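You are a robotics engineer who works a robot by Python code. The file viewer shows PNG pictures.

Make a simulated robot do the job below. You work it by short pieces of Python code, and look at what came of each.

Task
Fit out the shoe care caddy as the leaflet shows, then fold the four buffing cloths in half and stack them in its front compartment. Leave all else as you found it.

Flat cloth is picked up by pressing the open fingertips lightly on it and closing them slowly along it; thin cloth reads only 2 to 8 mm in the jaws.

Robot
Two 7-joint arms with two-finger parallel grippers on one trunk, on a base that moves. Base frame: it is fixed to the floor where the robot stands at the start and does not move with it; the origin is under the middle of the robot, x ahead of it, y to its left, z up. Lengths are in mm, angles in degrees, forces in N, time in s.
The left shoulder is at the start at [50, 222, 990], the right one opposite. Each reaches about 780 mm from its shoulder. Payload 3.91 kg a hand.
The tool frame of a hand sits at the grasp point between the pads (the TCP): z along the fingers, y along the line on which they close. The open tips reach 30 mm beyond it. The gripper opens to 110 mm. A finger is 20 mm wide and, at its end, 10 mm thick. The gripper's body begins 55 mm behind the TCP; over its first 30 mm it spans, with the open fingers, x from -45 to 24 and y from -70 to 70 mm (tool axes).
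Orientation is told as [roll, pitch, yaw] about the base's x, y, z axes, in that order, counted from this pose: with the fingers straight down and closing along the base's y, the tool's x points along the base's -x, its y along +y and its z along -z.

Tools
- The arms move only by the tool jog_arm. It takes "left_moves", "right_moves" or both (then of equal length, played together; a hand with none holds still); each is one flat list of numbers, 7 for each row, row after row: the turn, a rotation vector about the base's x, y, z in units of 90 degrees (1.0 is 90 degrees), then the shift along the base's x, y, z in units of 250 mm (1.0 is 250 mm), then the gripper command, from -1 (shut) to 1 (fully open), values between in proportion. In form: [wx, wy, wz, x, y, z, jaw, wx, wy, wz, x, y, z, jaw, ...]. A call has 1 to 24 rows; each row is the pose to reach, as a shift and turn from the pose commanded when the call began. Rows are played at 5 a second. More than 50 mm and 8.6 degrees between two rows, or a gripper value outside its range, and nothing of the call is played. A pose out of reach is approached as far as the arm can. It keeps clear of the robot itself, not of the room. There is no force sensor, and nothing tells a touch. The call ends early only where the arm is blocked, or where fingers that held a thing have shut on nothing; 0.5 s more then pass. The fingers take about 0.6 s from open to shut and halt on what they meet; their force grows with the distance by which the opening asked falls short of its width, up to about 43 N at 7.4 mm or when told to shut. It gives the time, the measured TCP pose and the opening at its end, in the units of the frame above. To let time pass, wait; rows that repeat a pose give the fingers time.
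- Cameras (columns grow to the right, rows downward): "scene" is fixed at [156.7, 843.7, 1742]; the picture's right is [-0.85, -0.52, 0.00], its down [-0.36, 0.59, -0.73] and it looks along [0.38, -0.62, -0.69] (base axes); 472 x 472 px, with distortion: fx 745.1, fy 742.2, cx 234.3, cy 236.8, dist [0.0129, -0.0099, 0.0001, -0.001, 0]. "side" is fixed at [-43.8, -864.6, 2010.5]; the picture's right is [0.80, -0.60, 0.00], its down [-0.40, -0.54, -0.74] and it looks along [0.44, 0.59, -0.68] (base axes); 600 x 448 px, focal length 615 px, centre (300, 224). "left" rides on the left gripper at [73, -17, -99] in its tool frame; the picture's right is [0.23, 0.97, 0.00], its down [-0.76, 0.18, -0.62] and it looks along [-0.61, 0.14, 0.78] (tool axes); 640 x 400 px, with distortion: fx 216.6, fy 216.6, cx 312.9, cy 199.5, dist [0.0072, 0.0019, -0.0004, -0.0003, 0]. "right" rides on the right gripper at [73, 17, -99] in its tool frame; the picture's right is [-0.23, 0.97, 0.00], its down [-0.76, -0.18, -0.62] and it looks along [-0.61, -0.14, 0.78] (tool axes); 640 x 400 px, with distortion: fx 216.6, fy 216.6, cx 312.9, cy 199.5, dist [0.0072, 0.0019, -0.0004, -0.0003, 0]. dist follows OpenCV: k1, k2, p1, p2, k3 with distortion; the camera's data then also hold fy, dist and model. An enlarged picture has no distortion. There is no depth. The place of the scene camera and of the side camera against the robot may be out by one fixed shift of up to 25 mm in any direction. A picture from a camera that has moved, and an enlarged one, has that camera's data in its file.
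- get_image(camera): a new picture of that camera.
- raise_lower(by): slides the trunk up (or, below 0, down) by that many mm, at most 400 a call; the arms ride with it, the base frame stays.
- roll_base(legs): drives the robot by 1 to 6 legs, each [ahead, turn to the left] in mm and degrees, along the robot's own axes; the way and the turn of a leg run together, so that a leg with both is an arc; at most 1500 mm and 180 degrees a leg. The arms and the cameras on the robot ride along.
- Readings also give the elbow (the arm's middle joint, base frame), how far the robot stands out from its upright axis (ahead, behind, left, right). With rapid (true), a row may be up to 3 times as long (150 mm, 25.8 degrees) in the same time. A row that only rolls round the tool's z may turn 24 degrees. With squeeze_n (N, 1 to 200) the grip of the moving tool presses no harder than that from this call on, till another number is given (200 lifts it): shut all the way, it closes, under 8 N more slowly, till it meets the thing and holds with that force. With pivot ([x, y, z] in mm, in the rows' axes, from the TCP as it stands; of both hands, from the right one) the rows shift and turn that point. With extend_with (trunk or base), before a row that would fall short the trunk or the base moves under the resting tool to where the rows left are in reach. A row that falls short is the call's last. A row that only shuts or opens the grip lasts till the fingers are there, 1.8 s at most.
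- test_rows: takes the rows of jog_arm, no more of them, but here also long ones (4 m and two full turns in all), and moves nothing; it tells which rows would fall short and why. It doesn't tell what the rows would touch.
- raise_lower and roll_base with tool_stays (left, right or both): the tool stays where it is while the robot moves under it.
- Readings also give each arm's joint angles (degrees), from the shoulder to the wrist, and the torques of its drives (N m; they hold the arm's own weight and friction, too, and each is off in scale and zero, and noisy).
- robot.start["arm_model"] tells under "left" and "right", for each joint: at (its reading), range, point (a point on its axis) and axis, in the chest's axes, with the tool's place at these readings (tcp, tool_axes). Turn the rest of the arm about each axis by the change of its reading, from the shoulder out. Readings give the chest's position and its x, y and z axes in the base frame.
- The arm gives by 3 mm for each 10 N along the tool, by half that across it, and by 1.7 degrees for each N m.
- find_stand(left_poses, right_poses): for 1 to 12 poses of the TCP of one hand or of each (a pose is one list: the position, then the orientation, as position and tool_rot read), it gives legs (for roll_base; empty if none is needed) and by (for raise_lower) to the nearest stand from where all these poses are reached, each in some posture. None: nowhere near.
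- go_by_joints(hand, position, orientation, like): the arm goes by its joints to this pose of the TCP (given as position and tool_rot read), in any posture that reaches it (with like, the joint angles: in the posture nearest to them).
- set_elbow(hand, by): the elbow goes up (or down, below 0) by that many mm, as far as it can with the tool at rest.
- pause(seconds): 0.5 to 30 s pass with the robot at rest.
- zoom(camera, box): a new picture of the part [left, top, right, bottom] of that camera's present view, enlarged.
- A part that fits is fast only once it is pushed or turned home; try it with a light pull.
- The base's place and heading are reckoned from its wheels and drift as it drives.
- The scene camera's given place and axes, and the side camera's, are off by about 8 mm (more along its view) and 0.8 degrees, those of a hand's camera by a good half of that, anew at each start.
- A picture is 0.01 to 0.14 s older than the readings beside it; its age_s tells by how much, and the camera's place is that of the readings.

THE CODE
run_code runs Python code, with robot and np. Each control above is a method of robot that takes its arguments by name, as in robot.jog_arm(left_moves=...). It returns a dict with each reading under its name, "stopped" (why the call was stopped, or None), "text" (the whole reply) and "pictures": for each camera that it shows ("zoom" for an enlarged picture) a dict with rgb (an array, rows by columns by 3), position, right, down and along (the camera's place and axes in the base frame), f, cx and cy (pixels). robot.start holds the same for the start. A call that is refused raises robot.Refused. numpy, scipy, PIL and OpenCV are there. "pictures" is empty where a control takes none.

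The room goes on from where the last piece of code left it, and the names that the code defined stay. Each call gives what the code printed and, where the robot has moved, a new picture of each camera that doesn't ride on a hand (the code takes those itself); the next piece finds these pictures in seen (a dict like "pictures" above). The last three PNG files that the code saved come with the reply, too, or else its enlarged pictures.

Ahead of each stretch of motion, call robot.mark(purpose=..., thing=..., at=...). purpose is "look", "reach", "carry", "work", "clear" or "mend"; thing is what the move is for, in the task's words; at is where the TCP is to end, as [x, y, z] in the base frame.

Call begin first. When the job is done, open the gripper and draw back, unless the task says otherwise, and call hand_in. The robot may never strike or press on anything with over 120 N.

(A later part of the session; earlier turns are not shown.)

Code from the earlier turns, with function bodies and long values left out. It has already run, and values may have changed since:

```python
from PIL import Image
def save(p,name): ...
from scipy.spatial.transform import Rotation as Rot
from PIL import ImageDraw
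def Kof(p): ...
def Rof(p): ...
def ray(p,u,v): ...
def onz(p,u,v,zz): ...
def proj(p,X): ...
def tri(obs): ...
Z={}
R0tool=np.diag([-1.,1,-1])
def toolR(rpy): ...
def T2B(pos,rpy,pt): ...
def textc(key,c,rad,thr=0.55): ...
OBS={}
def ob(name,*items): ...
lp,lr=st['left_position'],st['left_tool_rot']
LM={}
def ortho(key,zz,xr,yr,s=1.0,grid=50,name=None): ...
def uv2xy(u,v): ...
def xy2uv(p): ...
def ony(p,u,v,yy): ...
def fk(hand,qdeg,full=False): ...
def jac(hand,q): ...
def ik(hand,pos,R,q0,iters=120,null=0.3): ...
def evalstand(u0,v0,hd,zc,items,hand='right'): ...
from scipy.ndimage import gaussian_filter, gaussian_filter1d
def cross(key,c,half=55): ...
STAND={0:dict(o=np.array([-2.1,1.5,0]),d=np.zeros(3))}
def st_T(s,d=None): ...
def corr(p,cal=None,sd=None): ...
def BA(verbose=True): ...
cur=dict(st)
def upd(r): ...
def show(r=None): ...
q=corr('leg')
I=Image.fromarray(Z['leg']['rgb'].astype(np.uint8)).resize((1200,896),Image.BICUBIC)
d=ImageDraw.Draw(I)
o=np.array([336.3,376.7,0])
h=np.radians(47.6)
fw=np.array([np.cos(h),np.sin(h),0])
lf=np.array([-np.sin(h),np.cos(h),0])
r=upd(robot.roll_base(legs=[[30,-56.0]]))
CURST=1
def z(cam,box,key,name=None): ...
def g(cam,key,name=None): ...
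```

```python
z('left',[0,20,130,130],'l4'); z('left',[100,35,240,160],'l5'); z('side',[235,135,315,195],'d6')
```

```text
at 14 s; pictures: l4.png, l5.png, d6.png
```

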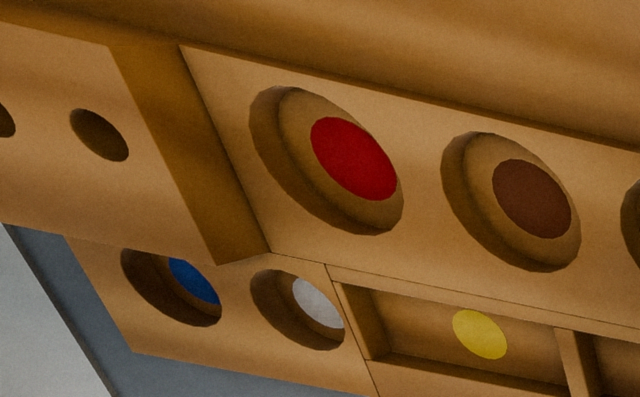

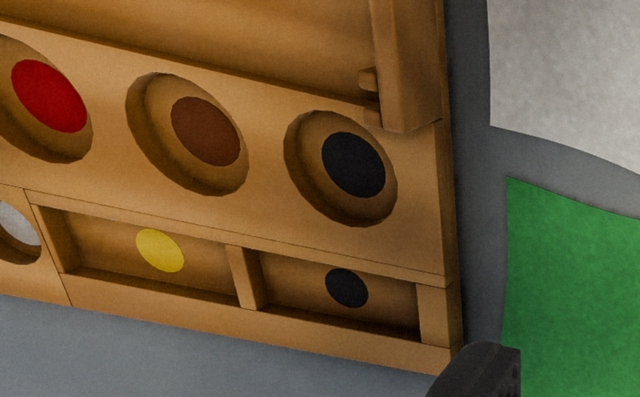

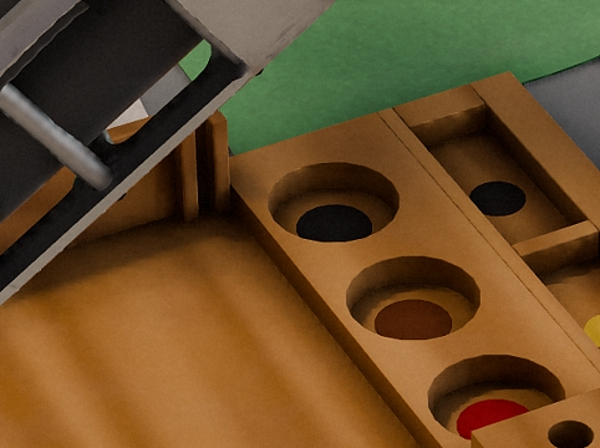

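```python
from scipy import ndimage as ndi
def blob(key,u,v,rad=60,tol=0.5):
    im=gaussian_filter(Z[key]['rgb'].astype(float),(1,1,0)); c=im[int(v)-2:int(v)+3,int(u)-2:int(u)+3].mean((0,1))
    dist=np.linalg.norm(im-c,axis=2); yy,xx=np.mgrid[:im.shape[0],:im.shape[1]]
    best=None
    th_=18
    for _ in range(3):
        lab,_n=ndi.label((dist<th_)&(np.hypot(xx-u,yy-v)<rad)); m=ndi.binary_fill_holes(lab==lab[int(v),int(u)])
        ring=ndi.binary_dilation(m,iterations=6)&~ndi.binary_dilation(m,iterations=3); th_=max(8,0.5*np.percentile(dist[ring],30))
    cu,cv=xx[m].mean(),yy[m].mean()
    if np.hypot(cu-u,cv-v)>3: print('blob off',key,u,v,cu,cv); return u,v
    return cu,cv
OBS.pop('dotY')
for n,l in dict(dotR=[('r4',411,142),('r5',88,213),('l4',354,159),('l5',49,96)],dotB=[('r4',549,110),('r5',215,182),('l4',532,199),('l5',205,131)],
  dotK=[('r5',348,150),('l5',353,165),('s2',105,370)],dotY=[('r4',500,253),('r5',170,315),('l4',480,334),('l5',160,250),('s2',214,126),('d2',311,215)],
  dotK2=[('r5',334,279),('l5',346,288),('d2',226,118),('d6',498,198)],dotW=[('r4',380,278),('r5',61,338)]).items():
    for k,u,v in l: ob(n,(k,*blob(k,u,v),0.8))
ob('h2',('r4',211,215)); ob('h1',('r4',284,199),('l4',99,135))
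ob('bFL',('r4',296,122),('l4',107,46)); ob('bBL',('r4',354,271),('l4',217,265)); ob('bBR',('r4',197,305)); ob('cBR',('r4',261,375),('l4',133,351))
ob('pRf',('r4',121,123),('s1',373,184),('d2',241,371)); ob('pRb',('r4',138,155),('s1',343,165),('d2',268,362))
ob('pLf',('r5',440,36),('s2',95,417)); ob('pLb',('r5',440,73),('s2',69,397))
ob('cBL',('r5',448,327),('d2',236,26),('d6',511,72))
ob('seam1',('r4',400,241),('r5',78,303),('l4',325,264),('l5',22,189)); ob('seam2',('r4',434,339),('r5',108,395),('l5',72,306),('d2',414,226))
ob('wBlk',('r5',354,156,2),('l5',341,168,2)); ob('wBrn',('r5',216,186,2),('l5',187,133,2),('r4',550,116,2))
for n,k,c,rad in [('redT','r6',(243,65),(26,32)),('blkT','r6',(87,103),(34,24)),('brnT','r6',(383,271),(24,22))]:
    u,v=textc(k,c,rad); print(n,k,round(u,1),round(v,1)); ob(n,(k,u,v,1.2))
ob('rackBL',('r6',170,239)); ob('yelb',('r6',290,221)); ob('dvLt',('r6',305,296,2)); ob('dvRt',('r6',5,373,2))
BA()
```

```text
blob off l4 354 159 351.9520958083832 156.1127744510978
blob off r4 500 253 498.20092915214866 250.36933797909407
blob off l4 480 334 477.24799357945426 329.97110754414126
blob off l5 160 250 157.9718026183283 247.17119838872105
blob off d2 311 215 307.4966216216216 215.2027027027027
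redT r6 240.7 64.4
blkT r6 86.8 104.2
brnT r6 381.2 272.7
scene [-0.2   0.21 -0.01  0.74 -1.91  7.11] +- [0.19 0.15 0.14 2.96 3.5  3.38]
side [ 0.61 -0.21  0.25  9.36  9.83  8.05] +- [0.11 0.18 0.19 5.05 3.32 4.92]
left [ 0.02  0.21 -0.39 -2.93 -3.5   0.22] +- [0.15 0.18 0.17 1.58 1.34 1.45]
right [ 0.38 -0.45  0.2  -0.85 -0.46 -0.48] +- [0.19 0.15 0.15 1.49 1.22 1.42]
stand 1 [  2.2  -10.87   0.3 ] +- [1.63 1.78 0.12]
shift [ 4.29 -7.9  -7.25] rms 1.6229825273613125
  big yelb r1 [-8.65  0.64]
  big yelb r6 [-15.54 -19.2 ]
  big dvLt r6 [-35.78  26.14]
  big dvLt s3 [-2.8  4.1]
  big yelb s4 [-12.11  -0.85]
redT uvz [584.48 163.14 831.99] [1.28 1.47 1.47]
blkT uvz [578.09  33.95 832.05] [1.39 1.68 1.65]
brnT uvz [743.36 167.25 831.7 ] [1.59 1.78 1.78]
redA uvz [580.16 158.92 831.62] [1.35 1.54 1.62]
dau1 uvz [603.   -52.23 910.1 ] [1.58 1.89 1.87]
dau2 uvz [647.51 -53.35 909.86] [1.66 1.99 1.97]
wcap uvz [ 561.76 -227.16  898.61] [1.85 2.28 2.16]
tabFR uvz [ 469.97 -269.24  795.38] [2.07 2.82 2.55]
cFLt uvz [540.31 555.87 859.94] [1.89 1.75 2.28]
cFLb uvz [540.04 556.35 803.54] [1.54 1.65 1.77]
cFRt uvz [540.57 237.74 859.02] [1.35 1.49 1.61]
h1 uvz [761.   304.69 851.43] [1.62 1.75 1.67]
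h2 uvz [760.98 266.55 851.18] [1.64 1.76 1.77]
bFL uvz [728.29 324.09 850.8 ] [1.56 1.68 1.6 ]
bBL uvz [805.2  323.9  850.27] [1.74 1.85 1.75]
bBR uvz [805.27 236.14 849.76] [1.78 1.91 1.94]
cBR uvz [869.5  236.94 825.12] [1.88 2.04 1.98]
wBlk uvz [760.82 509.28 824.54] [1.83 1.87 1.73]
wBrn uvz [760.3  437.16 825.58] [1.75 1.81 1.72]
rackFL uvz [577.24 -22.3  800.15] [1.94 2.34 2.41]
rackBL uvz [675.49 -25.16 803.32] [1.92 2.28 2.31]
yelb uvz [670.45  82.4  790.7 ] [4.45 3.97 4.98]
fL+o uvz [ 341.65  426.96 1000.19] [1.16 1.32 1.39]
fL-o uvz [358.35 299.27 999.98] [1.18 1.36 1.33]
fL+i uvz [ 341.24  417.54 1000.76] [1.2  1.41 1.35]
fR+oc uvz [ 380.42  127.55 1000.01] [1.17 1.64 1.6 ]
fR-ic uvz [ 397.43    9.32 1000.41] [1.28 1.75 1.62]
dvLt uvz [752.89  61.44 864.1 ] [2.   2.21 2.47]
dvRt uvz [ 742.7  -235.46  866.58] [2.18 2.68 2.58]
dvRb uvz [ 741.78 -236.75  804.93] [2.31 2.65 2.77]
bcap uvz [ 666.72 -168.13  897.62] [1.91 2.32 2.24]
t1 uvz [ 552.87 -138.01   -0.01] [3.36 3.57 0.5 ]
t2 uvz [553.51 461.69   0.01] [3.13 3.32 0.5 ]
t3 uvz [ 554.91 1061.99    0.01] [3.57 4.55 0.5 ]
dotR uvz [760.59 364.7  811.43] [1.67 1.86 1.91]
dotB uvz [761.22 436.79 811.24] [1.74 1.85 1.87]
dotK uvz [761.42 509.25 811.  ] [1.87 1.89 1.82]
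dotY uvz [831.28 394.47 810.97] [1.81 1.9  1.75]
dotK2 uvz [831.91 494.95 811.42] [1.91 1.99 1.75]
dotW uvz [ 639.3   444.76 1217.69] [1330.44   89.98 2803.62]
pRf uvz [709.19 250.96 858.78] [1.51 1.66 1.66]
pRb uvz [724.34 250.75 858.65] [1.55 1.69 1.69]
pLf uvz [709.08 543.17 859.19] [1.87 1.84 1.87]
pLb uvz [723.79 543.46 859.22] [1.91 1.86 1.9 ]
cBL uvz [871.69 557.2  823.28] [2.35 2.49 2.42]
seam1 uvz [805.74 345.78 825.3 ] [1.81 2.11 2.2 ]
seam2 uvz [869.57 345.46 824.98] [1.94 2.03 1.96]
at 14 s; pictures: none, as the robot has not moved
```

```python
OBS['yelb']=[o for o in OBS['yelb'] if o[0]!='r6']; OBS['dvLt']=[o for o in OBS['dvLt'] if o[0]!='r6']; OBS.pop('dotW'); LM.pop('dotW'); LM.pop('yelb')
z('right',[170,160,276,226],'rfa'); z('right',[370,125,476,191],'rfb')
def overlay(key,segs=(),pts=(),name=None,s=2,gain=1.0,true=True):
    q=corr(key); a=np.clip(255*(np.asarray(q['rgb'])/255.)**(1/gain),0,255).astype(np.uint8)
    I=Image.fromarray(a); I=I.resize((I.width*s,I.height*s),Image.BICUBIC); d=ImageDraw.Draw(I)
    for sg in segs:
        P=(proj(q,sg)+0.5)*s-0.5; d.line([tuple(p) for p in P],fill=(0,255,255))
    for p in pts:
        u,v=(proj(q,[p])[0]+0.5)*s-0.5; d.line([u-5,v,u+5,v],fill=(255,0,255)); d.line([u,v-5,u,v+5],fill=(255,0,255))
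    if name: I.save(name)
    return I
def told2true(P,s=None):
    R_,t_=st_T(CURST if s is None else s); return np.array(P)@R_.T+t_
def true2told(P,s=None):
    R_,t_=st_T(CURST if s is None else s); return (np.array(P)-t_)@R_
def toolpts(hand,pts,c=None,s=None):
    c=c or cur; return told2true(np.array([T2B(c[hand+'_position'],c[hand+'_tool_rot'],p) for p in pts]),s)
segs=[]
for sg in(1,-1):
    segs.append(toolpts('right',[[10,55*sg,0],[10,55*sg,30],[-10,55*sg,30],[-10,55*sg,0],[10,55*sg,0]]))
    segs.append(toolpts('right',[[10,55*sg,30],[10,65*sg,30],[10,65*sg,0]]))
overlay('rfa',segs,name='a.png',gain=2); overlay('rfb',segs,name='b.png',gain=2)
sg=[]
for zz in(30,20,10,0,-10,-20,-30,-40):
    sg.append([T2B(lp,lr,p) for p in[[10,65,zz],[-10,65,zz],[-10,55,zz]]])
overlay('sLf',sg,name='c.png',gain=1.5)
```

```text
at 14 s; pictures: a.png, b.png, c.png
```

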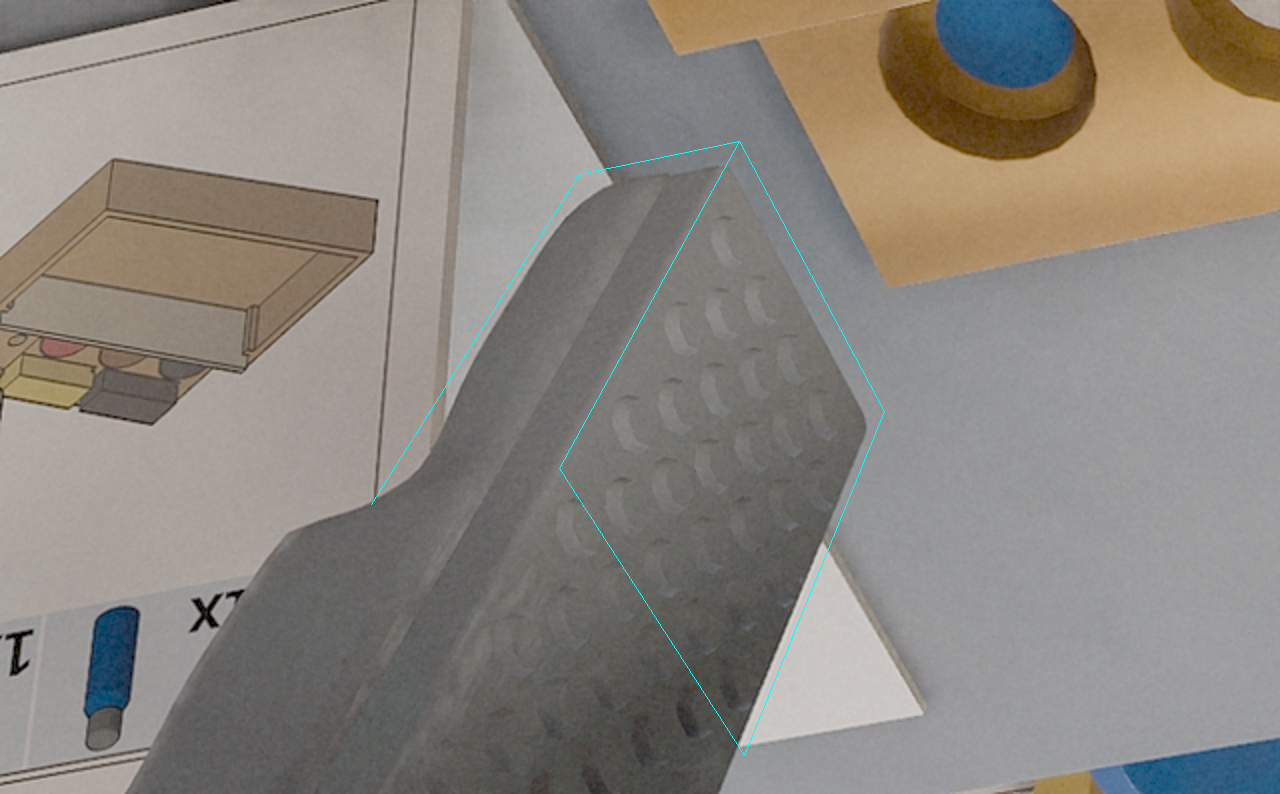

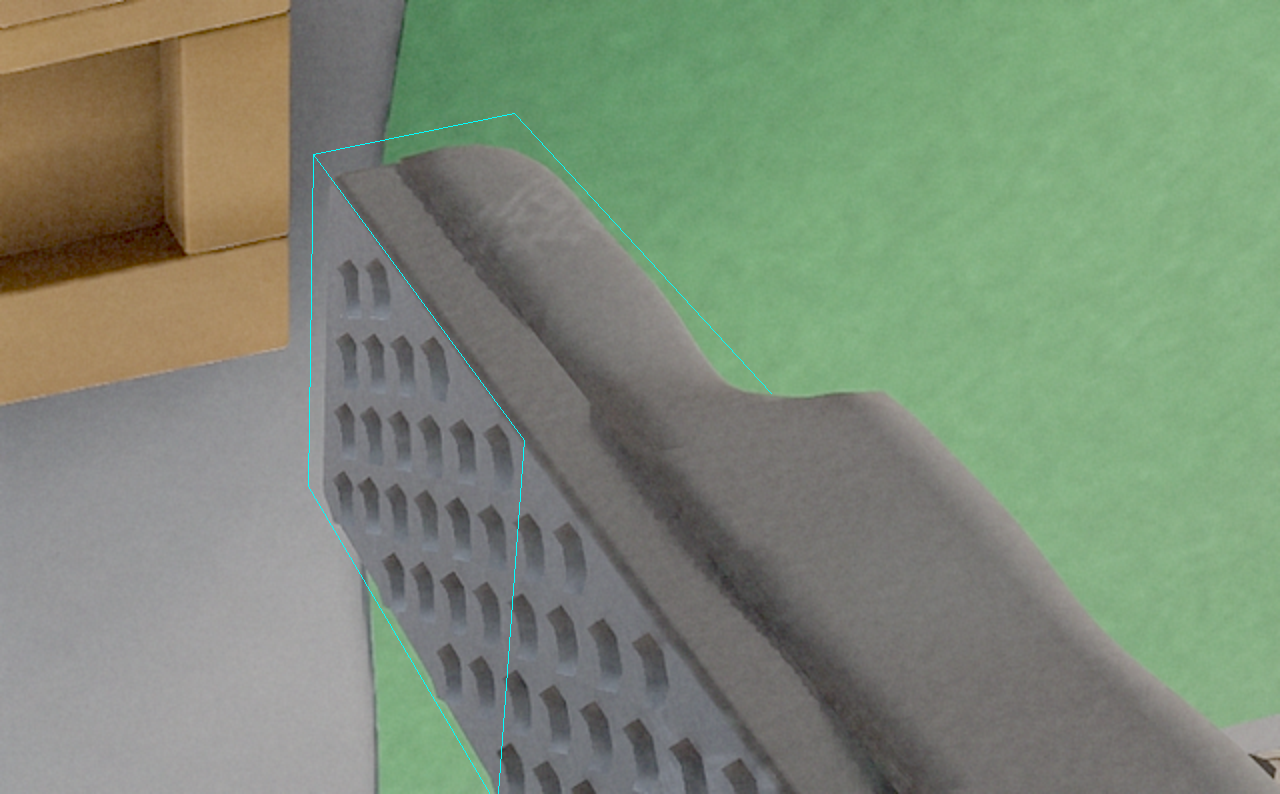

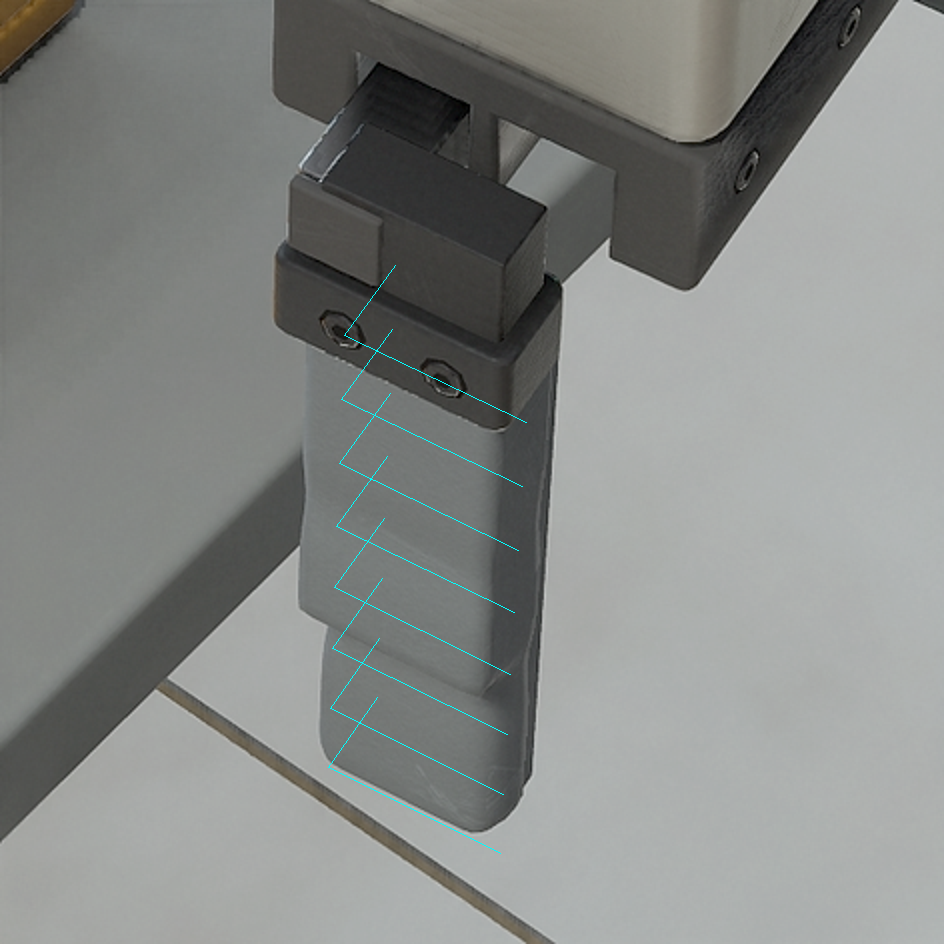

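```python
for n,o in dict(lfBL=[('S0',151,233),('D0',344,228)],lfTL=[('S0',76,80),('D0',398,137)]).items():
    X,e=tri([(corr(k),u,v) for k,u,v in o]); print(n,xy2uv(X),X[2],e)
TH=-8.4
def UV(P): P=np.array(P,float); return np.append(xy2uv(P),P[2])
def XYZ(u,v,zz): return np.append(uv2xy(u,v),zz)
RT=Rot.from_euler('z',TH,degrees=True).as_matrix()
def pose(u,v,zz,yaw,tu=0,tv=0):
    """table-frame pose -> told pos,R. tu,tv: extra turns about table u, v axes"""
    R=RT@Rot.from_rotvec(np.radians([tu,tv,0])).as_matrix()@toolR([0,0,yaw]); R_,t_=st_T(CURST)
    return true2told(XYZ(u,v,zz)),R_.T@R
CMD={}
def sync(h): CMD[h]=[np.array(cur[h+'_position'],float),toolR(cur[h+'_tool_rot']),CMD[h][2] if h in CMD else 110.]
for h in('left','right'): sync(h)
def W(u,v,zz,yaw,w=None,sp=42,tu=0,tv=0): return dict(p=pose(u,v,zz,yaw,tu,tv),w=w,sp=sp)
def plan(wps,win=1.6,wmax=8.0):
    hands=list(wps); n=len(wps[hands[0]]); nodes={}; T=np.zeros(n)
    for h in hands:
        p0,R0_,w0=CMD[h]; N=[np.array([0,0,0,0,0,0,w0],float)]; Rp=R0_
        for i,w in enumerate(wps[h]):
            rv=np.degrees(Rot.from_matrix(w['p'][1]@R0_.T).as_rotvec())
            N.append(np.concatenate([rv,w['p'][0]-p0,[N[-1][6] if w['w'] is None else w['w']]]))
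            dd=N[-1]-N[-2]; T[i]=max(T[i],np.linalg.norm(dd[3:6])/w['sp'],np.linalg.norm(dd[:3])/wmax,abs(dd[6])/w.get('ws',35),w.get('t',0.05))
        nodes[h]=np.array(N)
    t=np.concatenate([[0],np.cumsum(T)]); tot=t[-1]+win; nr=int(np.ceil(tot-0.15)); out={}
    sc=min(1,tot/nr)
    for h in hands:
        rows=[]
        for k in range(1,nr+1):
            tt=k*tot/nr-np.linspace(0,win,41); rows.append([np.interp(tt,t,nodes[h][:,j]).mean() for j in range(7)])
        rows=np.array(rows); rows[-1]=nodes[h][-1]; out[h]=rows
    return out
def flat(rows): return [float(x) for r in rows for x in (*(r[:3]/90),*(r[3:6]/250),np.clip(r[6]/55-1,-1,1))]
def rebase(rows,b):
    Rb=Rot.from_rotvec(np.radians(b[:3])); o=rows.copy()
    o[:,:3]=np.degrees((Rot.from_rotvec(np.radians(rows[:,:3]))*Rb.inv()).as_rotvec()); o[:,3:6]-=b[3:6]; return o
def where(h):
    R_,t_=st_T(CURST); P=UV(told2true(cur[h+'_position'])); R=RT.T@R_@toolR(cur[h+'_tool_rot'])@R0tool.T
    return P,Rot.from_matrix(R).as_euler('xyz',degrees=True)
def report(hands):
    for h in hands:
        P,e=where(h); print(h,'uvz',P.round(1),'rpy',e.round(1),'w',cur[h+'_width'],'meas-cmd',(RT.T@(np.array(cur[h+'_position'])-CMD[h][0])).round(1),'q',np.round(cur[h+'_joint angles']).astype(int),'elb',UV(cur[h+'_elbow']).round(0),'t',cur['clock'])
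def play(rowsd,test=False,**kw):
    hands=list(rowsd); n=len(rowsd[hands[0]])
    if test:
        idx=np.unique(np.linspace(0,n-1,min(n,24)).round().astype(int))
        print(n,'rows;',robot.test_rows(**{h+'_moves':flat(rowsd[h][idx]) for h in hands})['text']); return
    parts=np.array_split(np.arange(n),int(np.ceil(n/24))); base={h:np.zeros(7) for h in hands}
    for ix in parts:
        rr_={h:rebase(rowsd[h][ix],base[h]) for h in hands}
        r=upd(robot.jog_arm(**{h+'_moves':flat(rr_[h]) for h in hands},**kw))
        for h in hands:
            l=rr_[h][-1]; CMD[h]=[CMD[h][0]+l[3:6],Rot.from_rotvec(np.radians(l[:3])).as_matrix()@CMD[h][1],l[6]]; base[h]=rowsd[h][ix[-1]]
        extra=[ln for ln in r['text'].split('\n') if not ln.startswith(('clock','left_','right_','trunk travel','robot x','stands out','chest'))]
        if extra: print('NOTE',extra)
        if r['stopped']:
            print('STOPPED',r['stopped'])
            for h in hands: sync(h)
            break
    report(hands); return r
def go(test=False,win=1.6,wmax=8.0,right=None,left=None,**kw):
    wps={h:w for h,w in(('right',right),('left',left)) if w}
    return play(plan(wps,win,wmax),test,**kw)
def grip(hands,w,n=1,**kw):
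    if isinstance(hands,str): hands=[hands]
    return play({h:np.array([[0,0,0,0,0,0,w]]*n,float) for h in hands},**kw)
def mark(purpose,thing,u,v,zz): robot.mark(purpose=purpose,thing=thing,at=[float(x) for x in true2told(XYZ(u,v,zz))])
report(['left','right'])
go(test=True,right=[W(738,60,990,-88,40),W(747,-87,915,-88,40),W(747,-87,872,-88,40)])
```

```text
lfBL [801.53 181.85] 800.9189081266437 [1.94 1.94]
lfTL [949.47 181.33] 1065.8618799910264 [3.26 3.26]
left uvz [ 711.3  728.7 1120.1] rpy [ 0.   0.1 -0.4] w 109.9 meas-cmd [0. 0. 0.] q [-20 134  35  94 132 -94  27] elb [ 449.  859. 1278.] t 14.2
right uvz [ 713.7  427.5 1119.3] rpy [ 0.   0.  -0.4] w 109.9 meas-cmd [0. 0. 0.] q [ 128   10  -96   78  -54   98 -111] elb [ 590.  178. 1259.] t 14.2
18 rows; every row is in reach
at 14 s; pictures: scene, side
```

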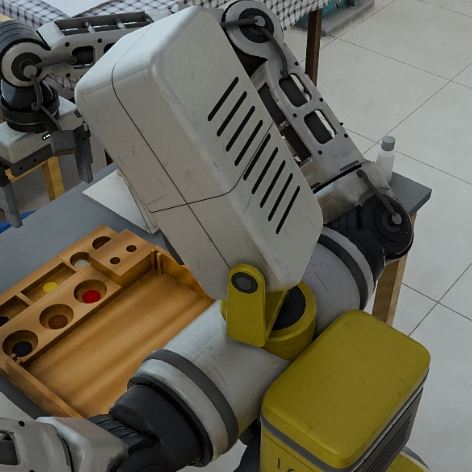

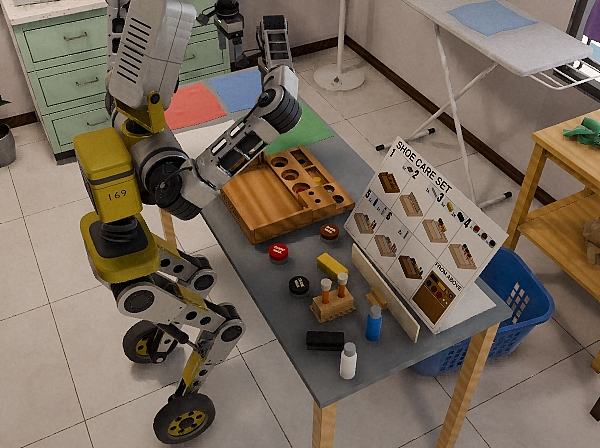

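```python
mark('reach','divider',747,-87,872)
go(right=[W(742,40,985,-91.9,60)])
g('right','R2'); 
```

```text
NOTE ["right joints allow a turn about the tool's z of: [240.0, -110.0]"]
right uvz [741.3  40.1 984.3] rpy [  0.    0.2 -92.1] w 58.9 meas-cmd [-0.7  0.1 -0.7] q [ 129   65 -123   95  -74   92  -63] elb [ 466.  -54. 1159.] t 17.8
at 18 s; pictures: scene, side, R2.png
```

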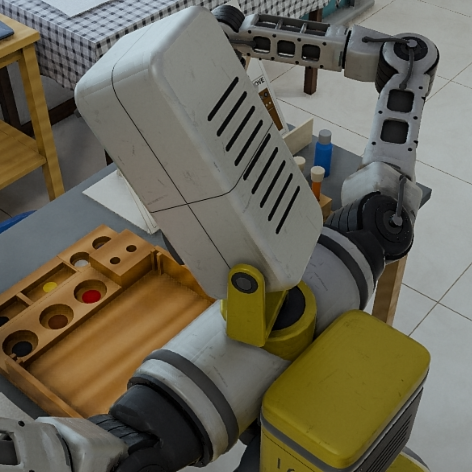

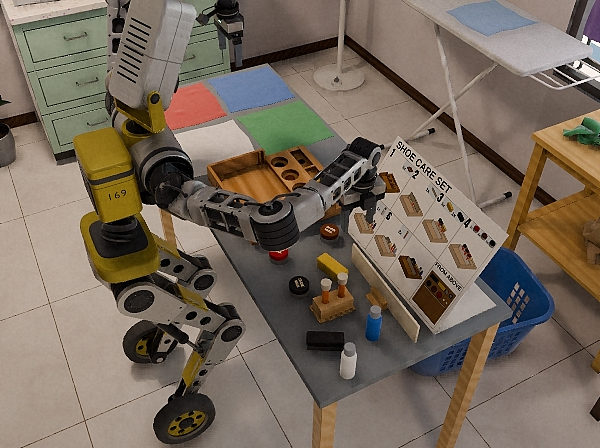

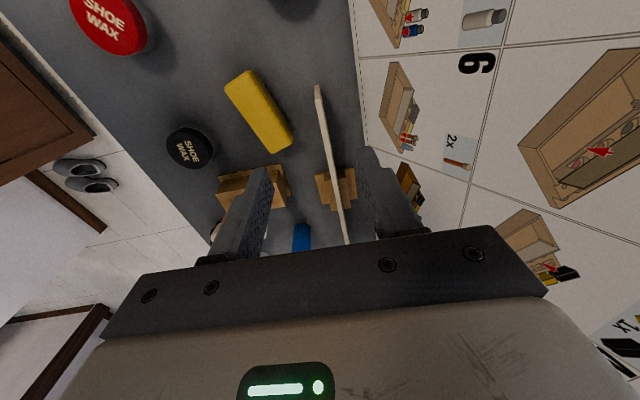

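```python
z('right',[265,70,370,136],'r7'); z('right',[155,60,365,191],'r8'); z('right',[280,150,430,250],'r9'); z('right',[50,0,230,180],'r10')
overlay('r7',name='a.png',gain=1.3); overlay('r8',name='b.png',gain=1.3); overlay('r9',name='c.png',gain=1.3)
```

```text
at 18 s; pictures: a.png, b.png, c.png
```

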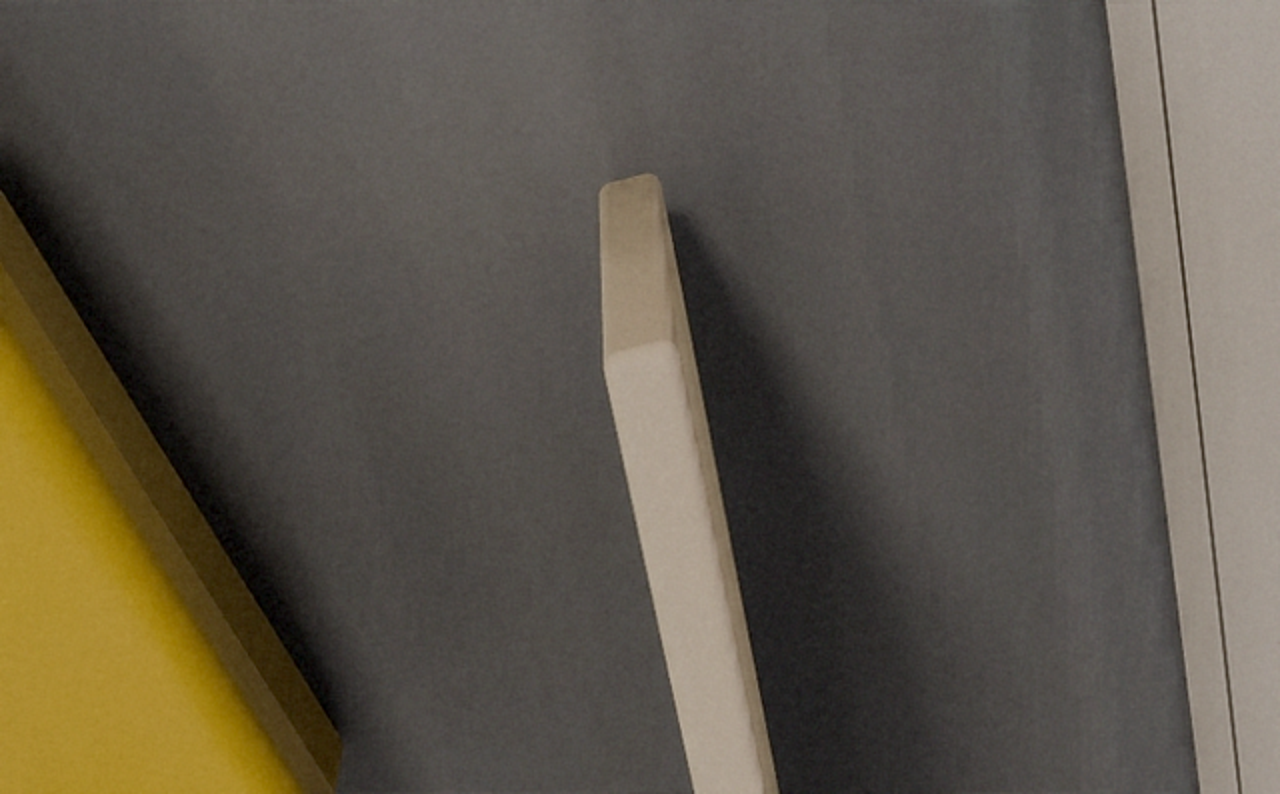

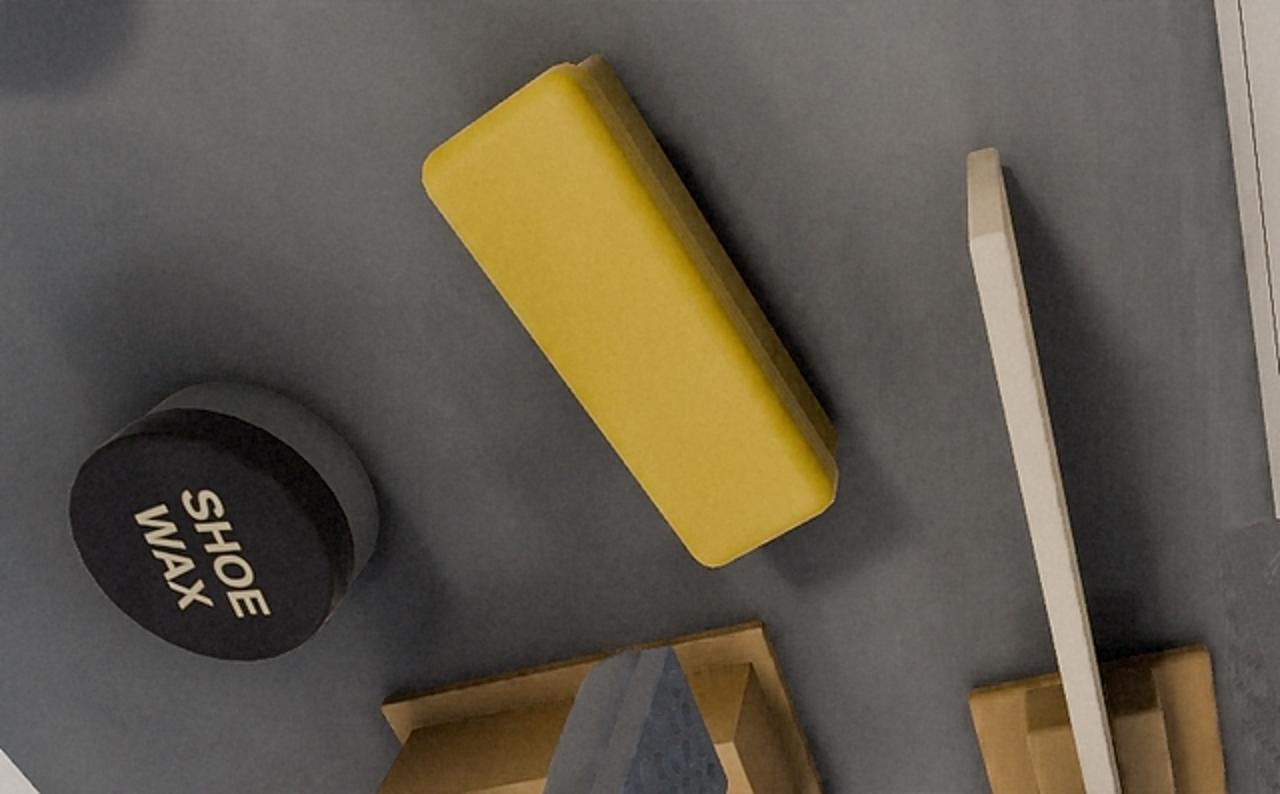

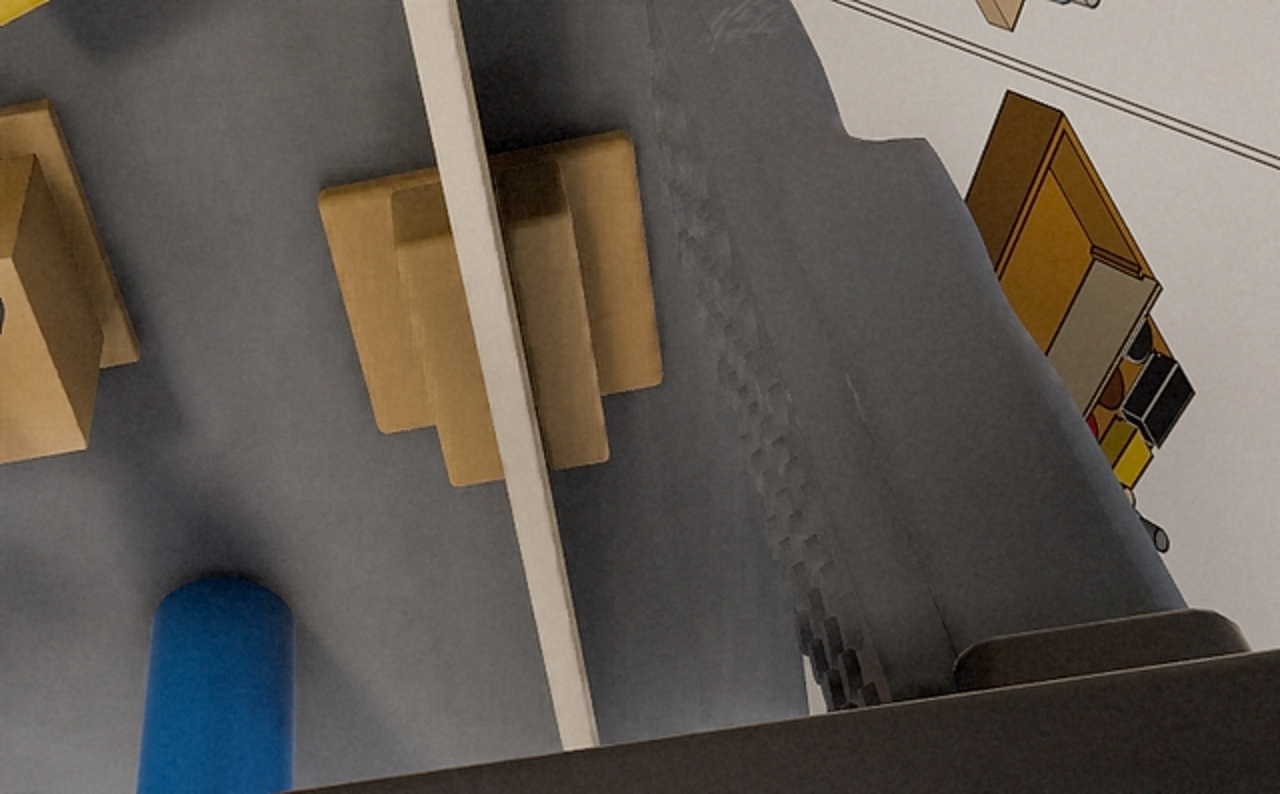

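```python
h2=lambda u,v:((u+0.5)/2-0.5,(v+0.5)/2-0.5)
ob('dvLt',('r7',*h2(637,348),2)); ob('dvLb',('r7',*h2(629,180),2),('r6',305,295,2),('s3',52,316,2))
ob('rackFL',('r8',*h2(383,703),2)); ob('rackBL',('r8',*h2(762,623),2))
u,v=textc('r8',(102,276),(48,48)); ob('blkT',('r8',u,v,1.2))
c=proj(corr('r10'),[LM['redT']])[0]; u,v=textc('r10',c,(66,62)); print(c,u,v); ob('redT',('r10',u,v,2.5))
ob('yelb2',('r8',*h2(598,54),2),('r6',290,221,2))
BA()
for k,pts in[('r7',[(603,360),(672,342),(694,793),(766,793)]),('r9',[(404,0),(456,0),(564,750),(598,746)])]:
    print(k,[UV(onz(corr(k),*h2(*p),LM['dvLt'][2])) for p in pts])
print([UV(onz(corr('r9'),*h2(*p),804)) for p in[(319,192),(630,131),(662,384),(381,435)]])
```

```text
[243.77  42.21] 235.32866370209342 47.7620948345188
scene [-0.15  0.19 -0.09  0.66 -2.81  6.7 ] +- [0.17 0.12 0.13 2.61 3.24 2.85]
side [ 0.54 -0.23  0.2   8.36 11.94  7.63] +- [0.1  0.17 0.16 4.63 3.21 3.28]
left [ 0.06  0.22 -0.49 -2.76 -3.59 -0.25] +- [0.14 0.16 0.13 1.48 1.31 1.38]
right [ 0.39 -0.47  0.1  -0.78 -1.15 -0.67] +- [0.17 0.13 0.11 0.92 1.04 1.21]
stand 1 [  2.79 -11.61   0.29] +- [1.01 1.12 0.11]
shift [ 3.67 -8.53 -7.57] rms 0.4899185684369972
  big dau1 r1 [0.74 5.07]
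  big redT r10 [ 3.99 -4.28]
redT uvz [584.08 163.21 831.99] [0.98 0.97 1.41]
blkT uvz [577.74  33.91 831.68] [0.89 0.85 1.6 ]
brnT uvz [743.05 167.17 831.66] [1.24 1.29 1.71]
redA uvz [579.72 158.95 831.66] [1.06 1.03 1.56]
dau1 uvz [602.42 -52.29 909.77] [1.12 1.05 1.84]
dau2 uvz [646.92 -53.52 909.61] [1.22 1.2  1.93]
wcap uvz [ 561.05 -227.16  897.94] [1.16 1.2  2.12]
tabFR uvz [ 469.1  -269.02  794.63] [1.24 1.92 2.5 ]
cFLt uvz [540.41 556.03 860.42] [1.82 1.72 2.13]
cFLb uvz [540.08 556.59 804.02] [1.48 1.62 1.6 ]
cFRt uvz [540.28 237.82 859.06] [1.17 1.23 1.56]
h1 uvz [760.82 304.61 851.58] [1.35 1.48 1.6 ]
h2 uvz [760.78 266.47 851.27] [1.35 1.44 1.7 ]
bFL uvz [728.16 324.05 850.94] [1.32 1.45 1.53]
bBL uvz [805.01 323.76 850.48] [1.44 1.58 1.67]
bBR uvz [805.02 236.01 849.82] [1.45 1.54 1.87]
cBR uvz [869.21 236.75 825.23] [1.51 1.62 1.9 ]
wBlk uvz [760.9  509.19 824.95] [1.61 1.77 1.62]
wBrn uvz [760.29 437.07 825.9 ] [1.52 1.66 1.61]
rackFL uvz [575.8  -21.89 800.87] [1.02 1.05 1.95]
rackBL uvz [675.34 -25.67 802.68] [1.21 1.2  2.1 ]
yelb uvz [658.93  87.73 800.68] [1.53 1.45 2.14]
fL+o uvz [ 341.65  426.98 1000.18] [1.15 1.31 1.39]
fL-o uvz [ 358.18  299.34 1000.02] [1.17 1.34 1.31]
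fL+i uvz [ 341.14  417.64 1000.87] [1.2  1.41 1.35]
fR+oc uvz [380.06 127.53 999.87] [1.02 1.6  1.57]
fR-ic uvz [ 396.94    9.3  1000.2 ] [1.04 1.68 1.54]
dvLt uvz [751.57  60.15 866.3 ] [1.29 1.17 2.03]
dvRt uvz [ 742.09 -235.63  865.84] [1.6  1.68 2.51]
dvRb uvz [ 741.02 -236.91  804.48] [1.74 1.59 2.71]
bcap uvz [ 666.01 -168.32  897.23] [1.38 1.37 2.18]
t1 uvz [ 552.03 -136.72   -0.01] [2.66 2.97 0.5 ]
t2 uvz [553.69 463.     0.01] [2.96 2.66 0.5 ]
t3 uvz [ 555.93 1064.18    0.01] [3.47 4.03 0.5 ]
dotR uvz [760.5  364.74 811.79] [1.42 1.66 1.83]
dotB uvz [761.26 436.7  811.6 ] [1.5  1.71 1.77]
dotK uvz [761.61 509.11 811.23] [1.64 1.78 1.7 ]
dotY uvz [831.17 394.33 811.3 ] [1.5  1.68 1.64]
dotK2 uvz [831.88 494.74 811.94] [1.62 1.85 1.62]
pRf uvz [709.   250.93 858.8 ] [1.25 1.34 1.6 ]
pRb uvz [724.14 250.71 858.68] [1.27 1.36 1.63]
pLf uvz [709.39 543.02 859.31] [1.7  1.77 1.78]
pLb uvz [724.1  543.3  859.35] [1.73 1.79 1.8 ]
cBL uvz [871.58 556.7  824.08] [2.07 2.39 2.31]
seam1 uvz [805.53 345.79 825.68] [1.53 1.9  2.13]
seam2 uvz [869.38 345.28 825.25] [1.6  1.76 1.86]
dvLb uvz [751.66  59.57 804.18] [1.34 1.28 2.64]
yelb2 uvz [687.1   93.08 800.91] [1.49 1.27 3.46]
r7 [array([748.78,  60.11, 866.3 ]), array([754.25,  59.99, 866.3 ]), array([747.51,  24.38, 866.3 ]), array([753.48,  22.78, 866.3 ])]
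r9 [array([747.19,   8.21, 866.3 ]), array([754.04,   6.37, 866.3 ]), array([ 741.99, -153.7 ,  866.3 ]), array([ 748.55, -154.24,  866.3 ])]
[array([718.84, -56.53, 804.  ]), array([777.88, -58.64, 804.  ]), array([ 775.7 , -120.13,  804.  ]), array([ 716.24, -118.46,  804.  ])]
at 18 s; pictures: none, as the robot has not moved
```

```python
mark('reach','divider',746.8,-88.3,868)
go(right=[W(746.8,-88.3,915,-91.85,32),W(746.8,-88.3,868,-91.85,32,sp=22)])
g('right','R3'); z('side',[335,230,445,350],'a')
```

```text
NOTE ["right joints allow a turn about the tool's z of: [260.0, -80.0]"]
right uvz [746.8 -88.9 867.9] rpy [  0.3   0.1 -91.7] w 32.9 meas-cmd [-0.  -0.6 -0.1] q [ 111   72 -122   77  -81   79  -86] elb [ 455.  -67. 1108.] t 20.0
at 20 s; pictures: scene, side, R3.png, a.png
```

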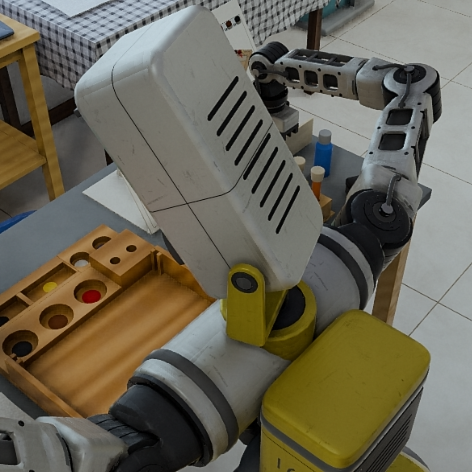

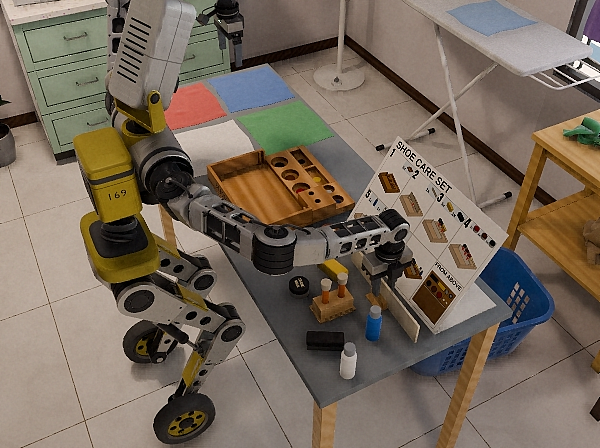

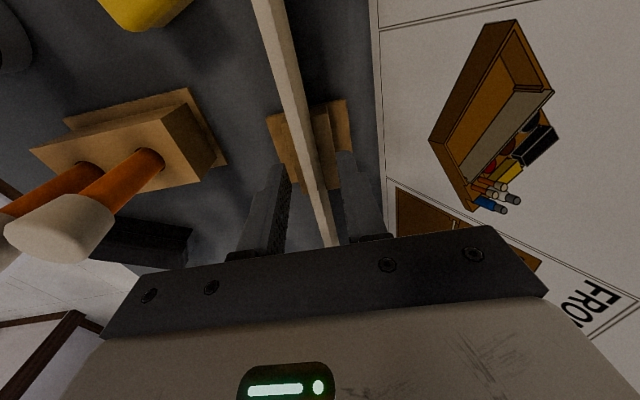

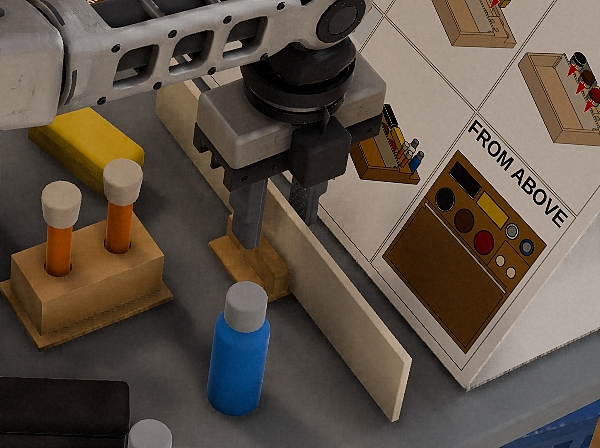

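```python
z('right',[200,0,420,260],'r11'); z('right',[0,70,240,280],'r12')
segs=[toolpts('right',[[80,y,1.6],[-30,y,1.6]]) for y in(-3,3)]
for sg in(1,-1): segs.append(toolpts('right',[[10,16.45*sg,0],[10,16.45*sg,30],[-10,16.45*sg,30]]))
overlay('r11',segs,name='a.png',gain=2)
overlay('r12',pts=[LM['dau1'],LM['dau2'],LM['rackFL'],LM['rackBL']],name='b.png',gain=2)
```

```text
at 20 s; pictures: r12.png, a.png, b.png
```

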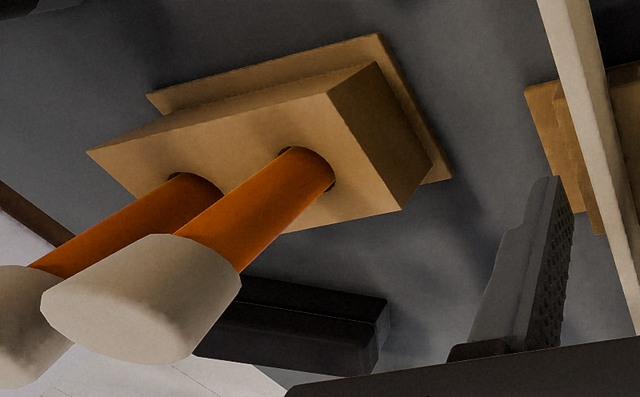

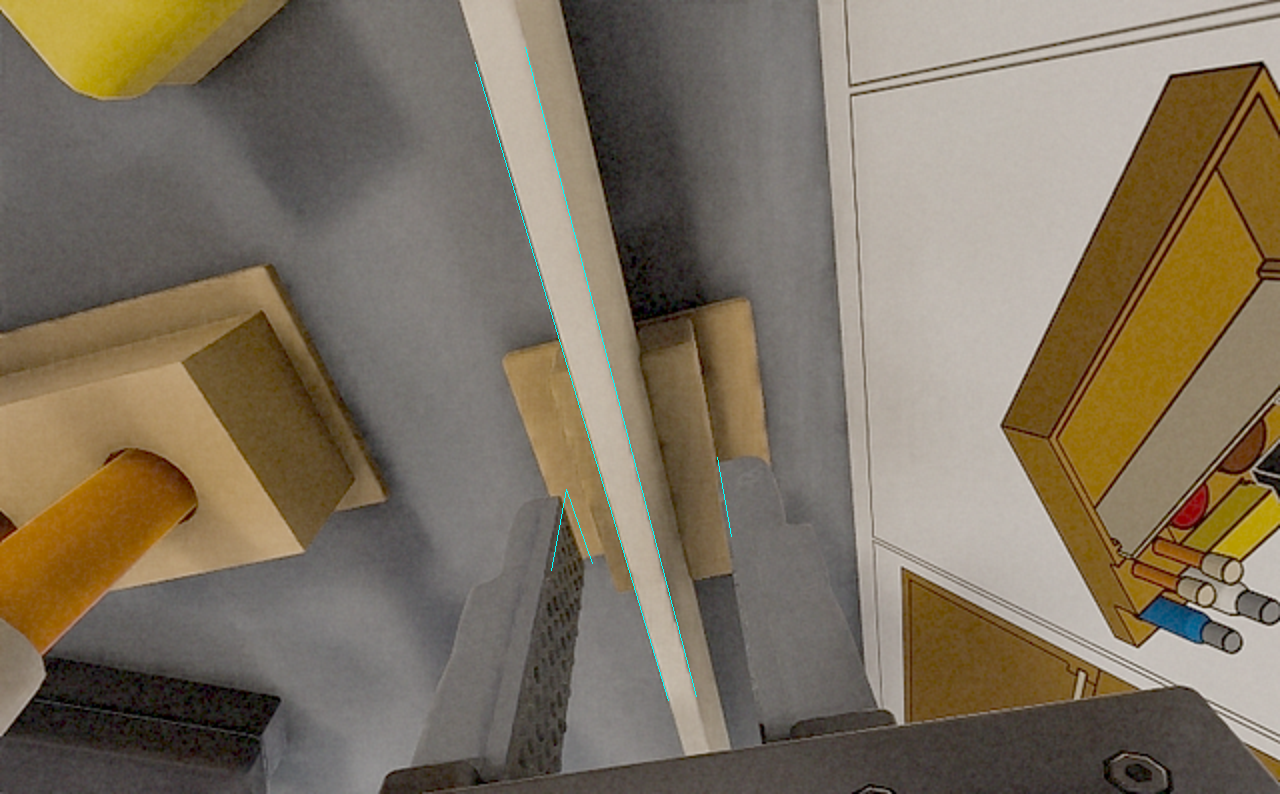

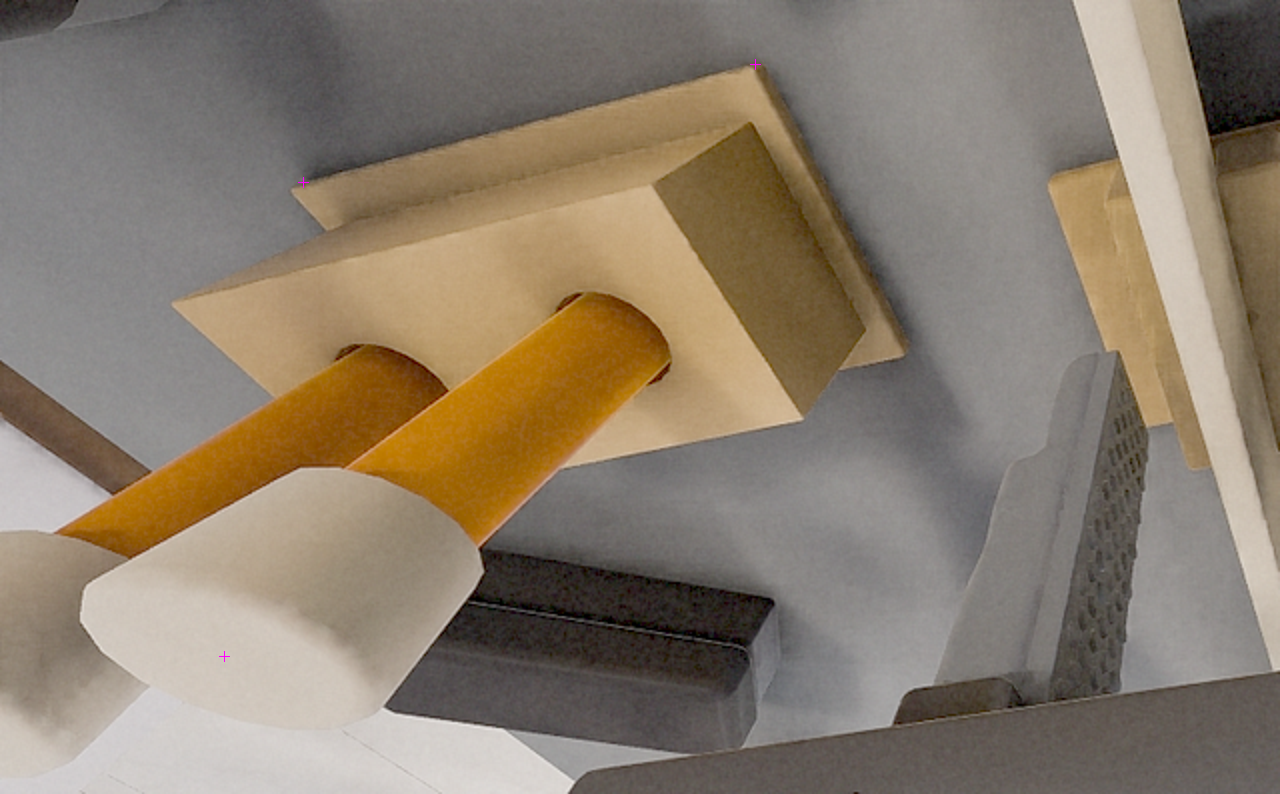

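```python
grip('right',0)
mark('carry','divider',716.7,396.4,875)
go(right=[W(746.8,-88.3,900,-91.85,sp=18),W(742,-60,948,-91.5,sp=35),W(716.7,370,948,-90),W(716.7,396.4,930,-90,sp=20)])
g('right','R4'); z('scene',[130,225,190,285],'sa'); z('scene',[0,325,60,385],'sb')
```

```text
NOTE ["right joints allow a turn about the tool's z of: [260.0, -80.0]"]
right uvz [747.  -88.5 868.1] rpy [ -0.1  -0.2 -91.8] w 5.3 meas-cmd [ 0.2 -0.2  0.1] q [ 111   72 -122   77  -81   79  -86] elb [ 457.  -67. 1108.] t 20.8
NOTE ["right joints allow a turn about the tool's z of: [210.0, -160.0]"]
right uvz [716.7 397.  929.9] rpy [ -0.2   0.  -90. ] w 5.3 meas-cmd [ 0.   0.6 -0.1] q [ 112   17 -109   99  -70   76  -14] elb [ 623.  139. 1185.] t 24.6
at 25 s; pictures: scene, side, R4.png, sa.png, sb.png
```

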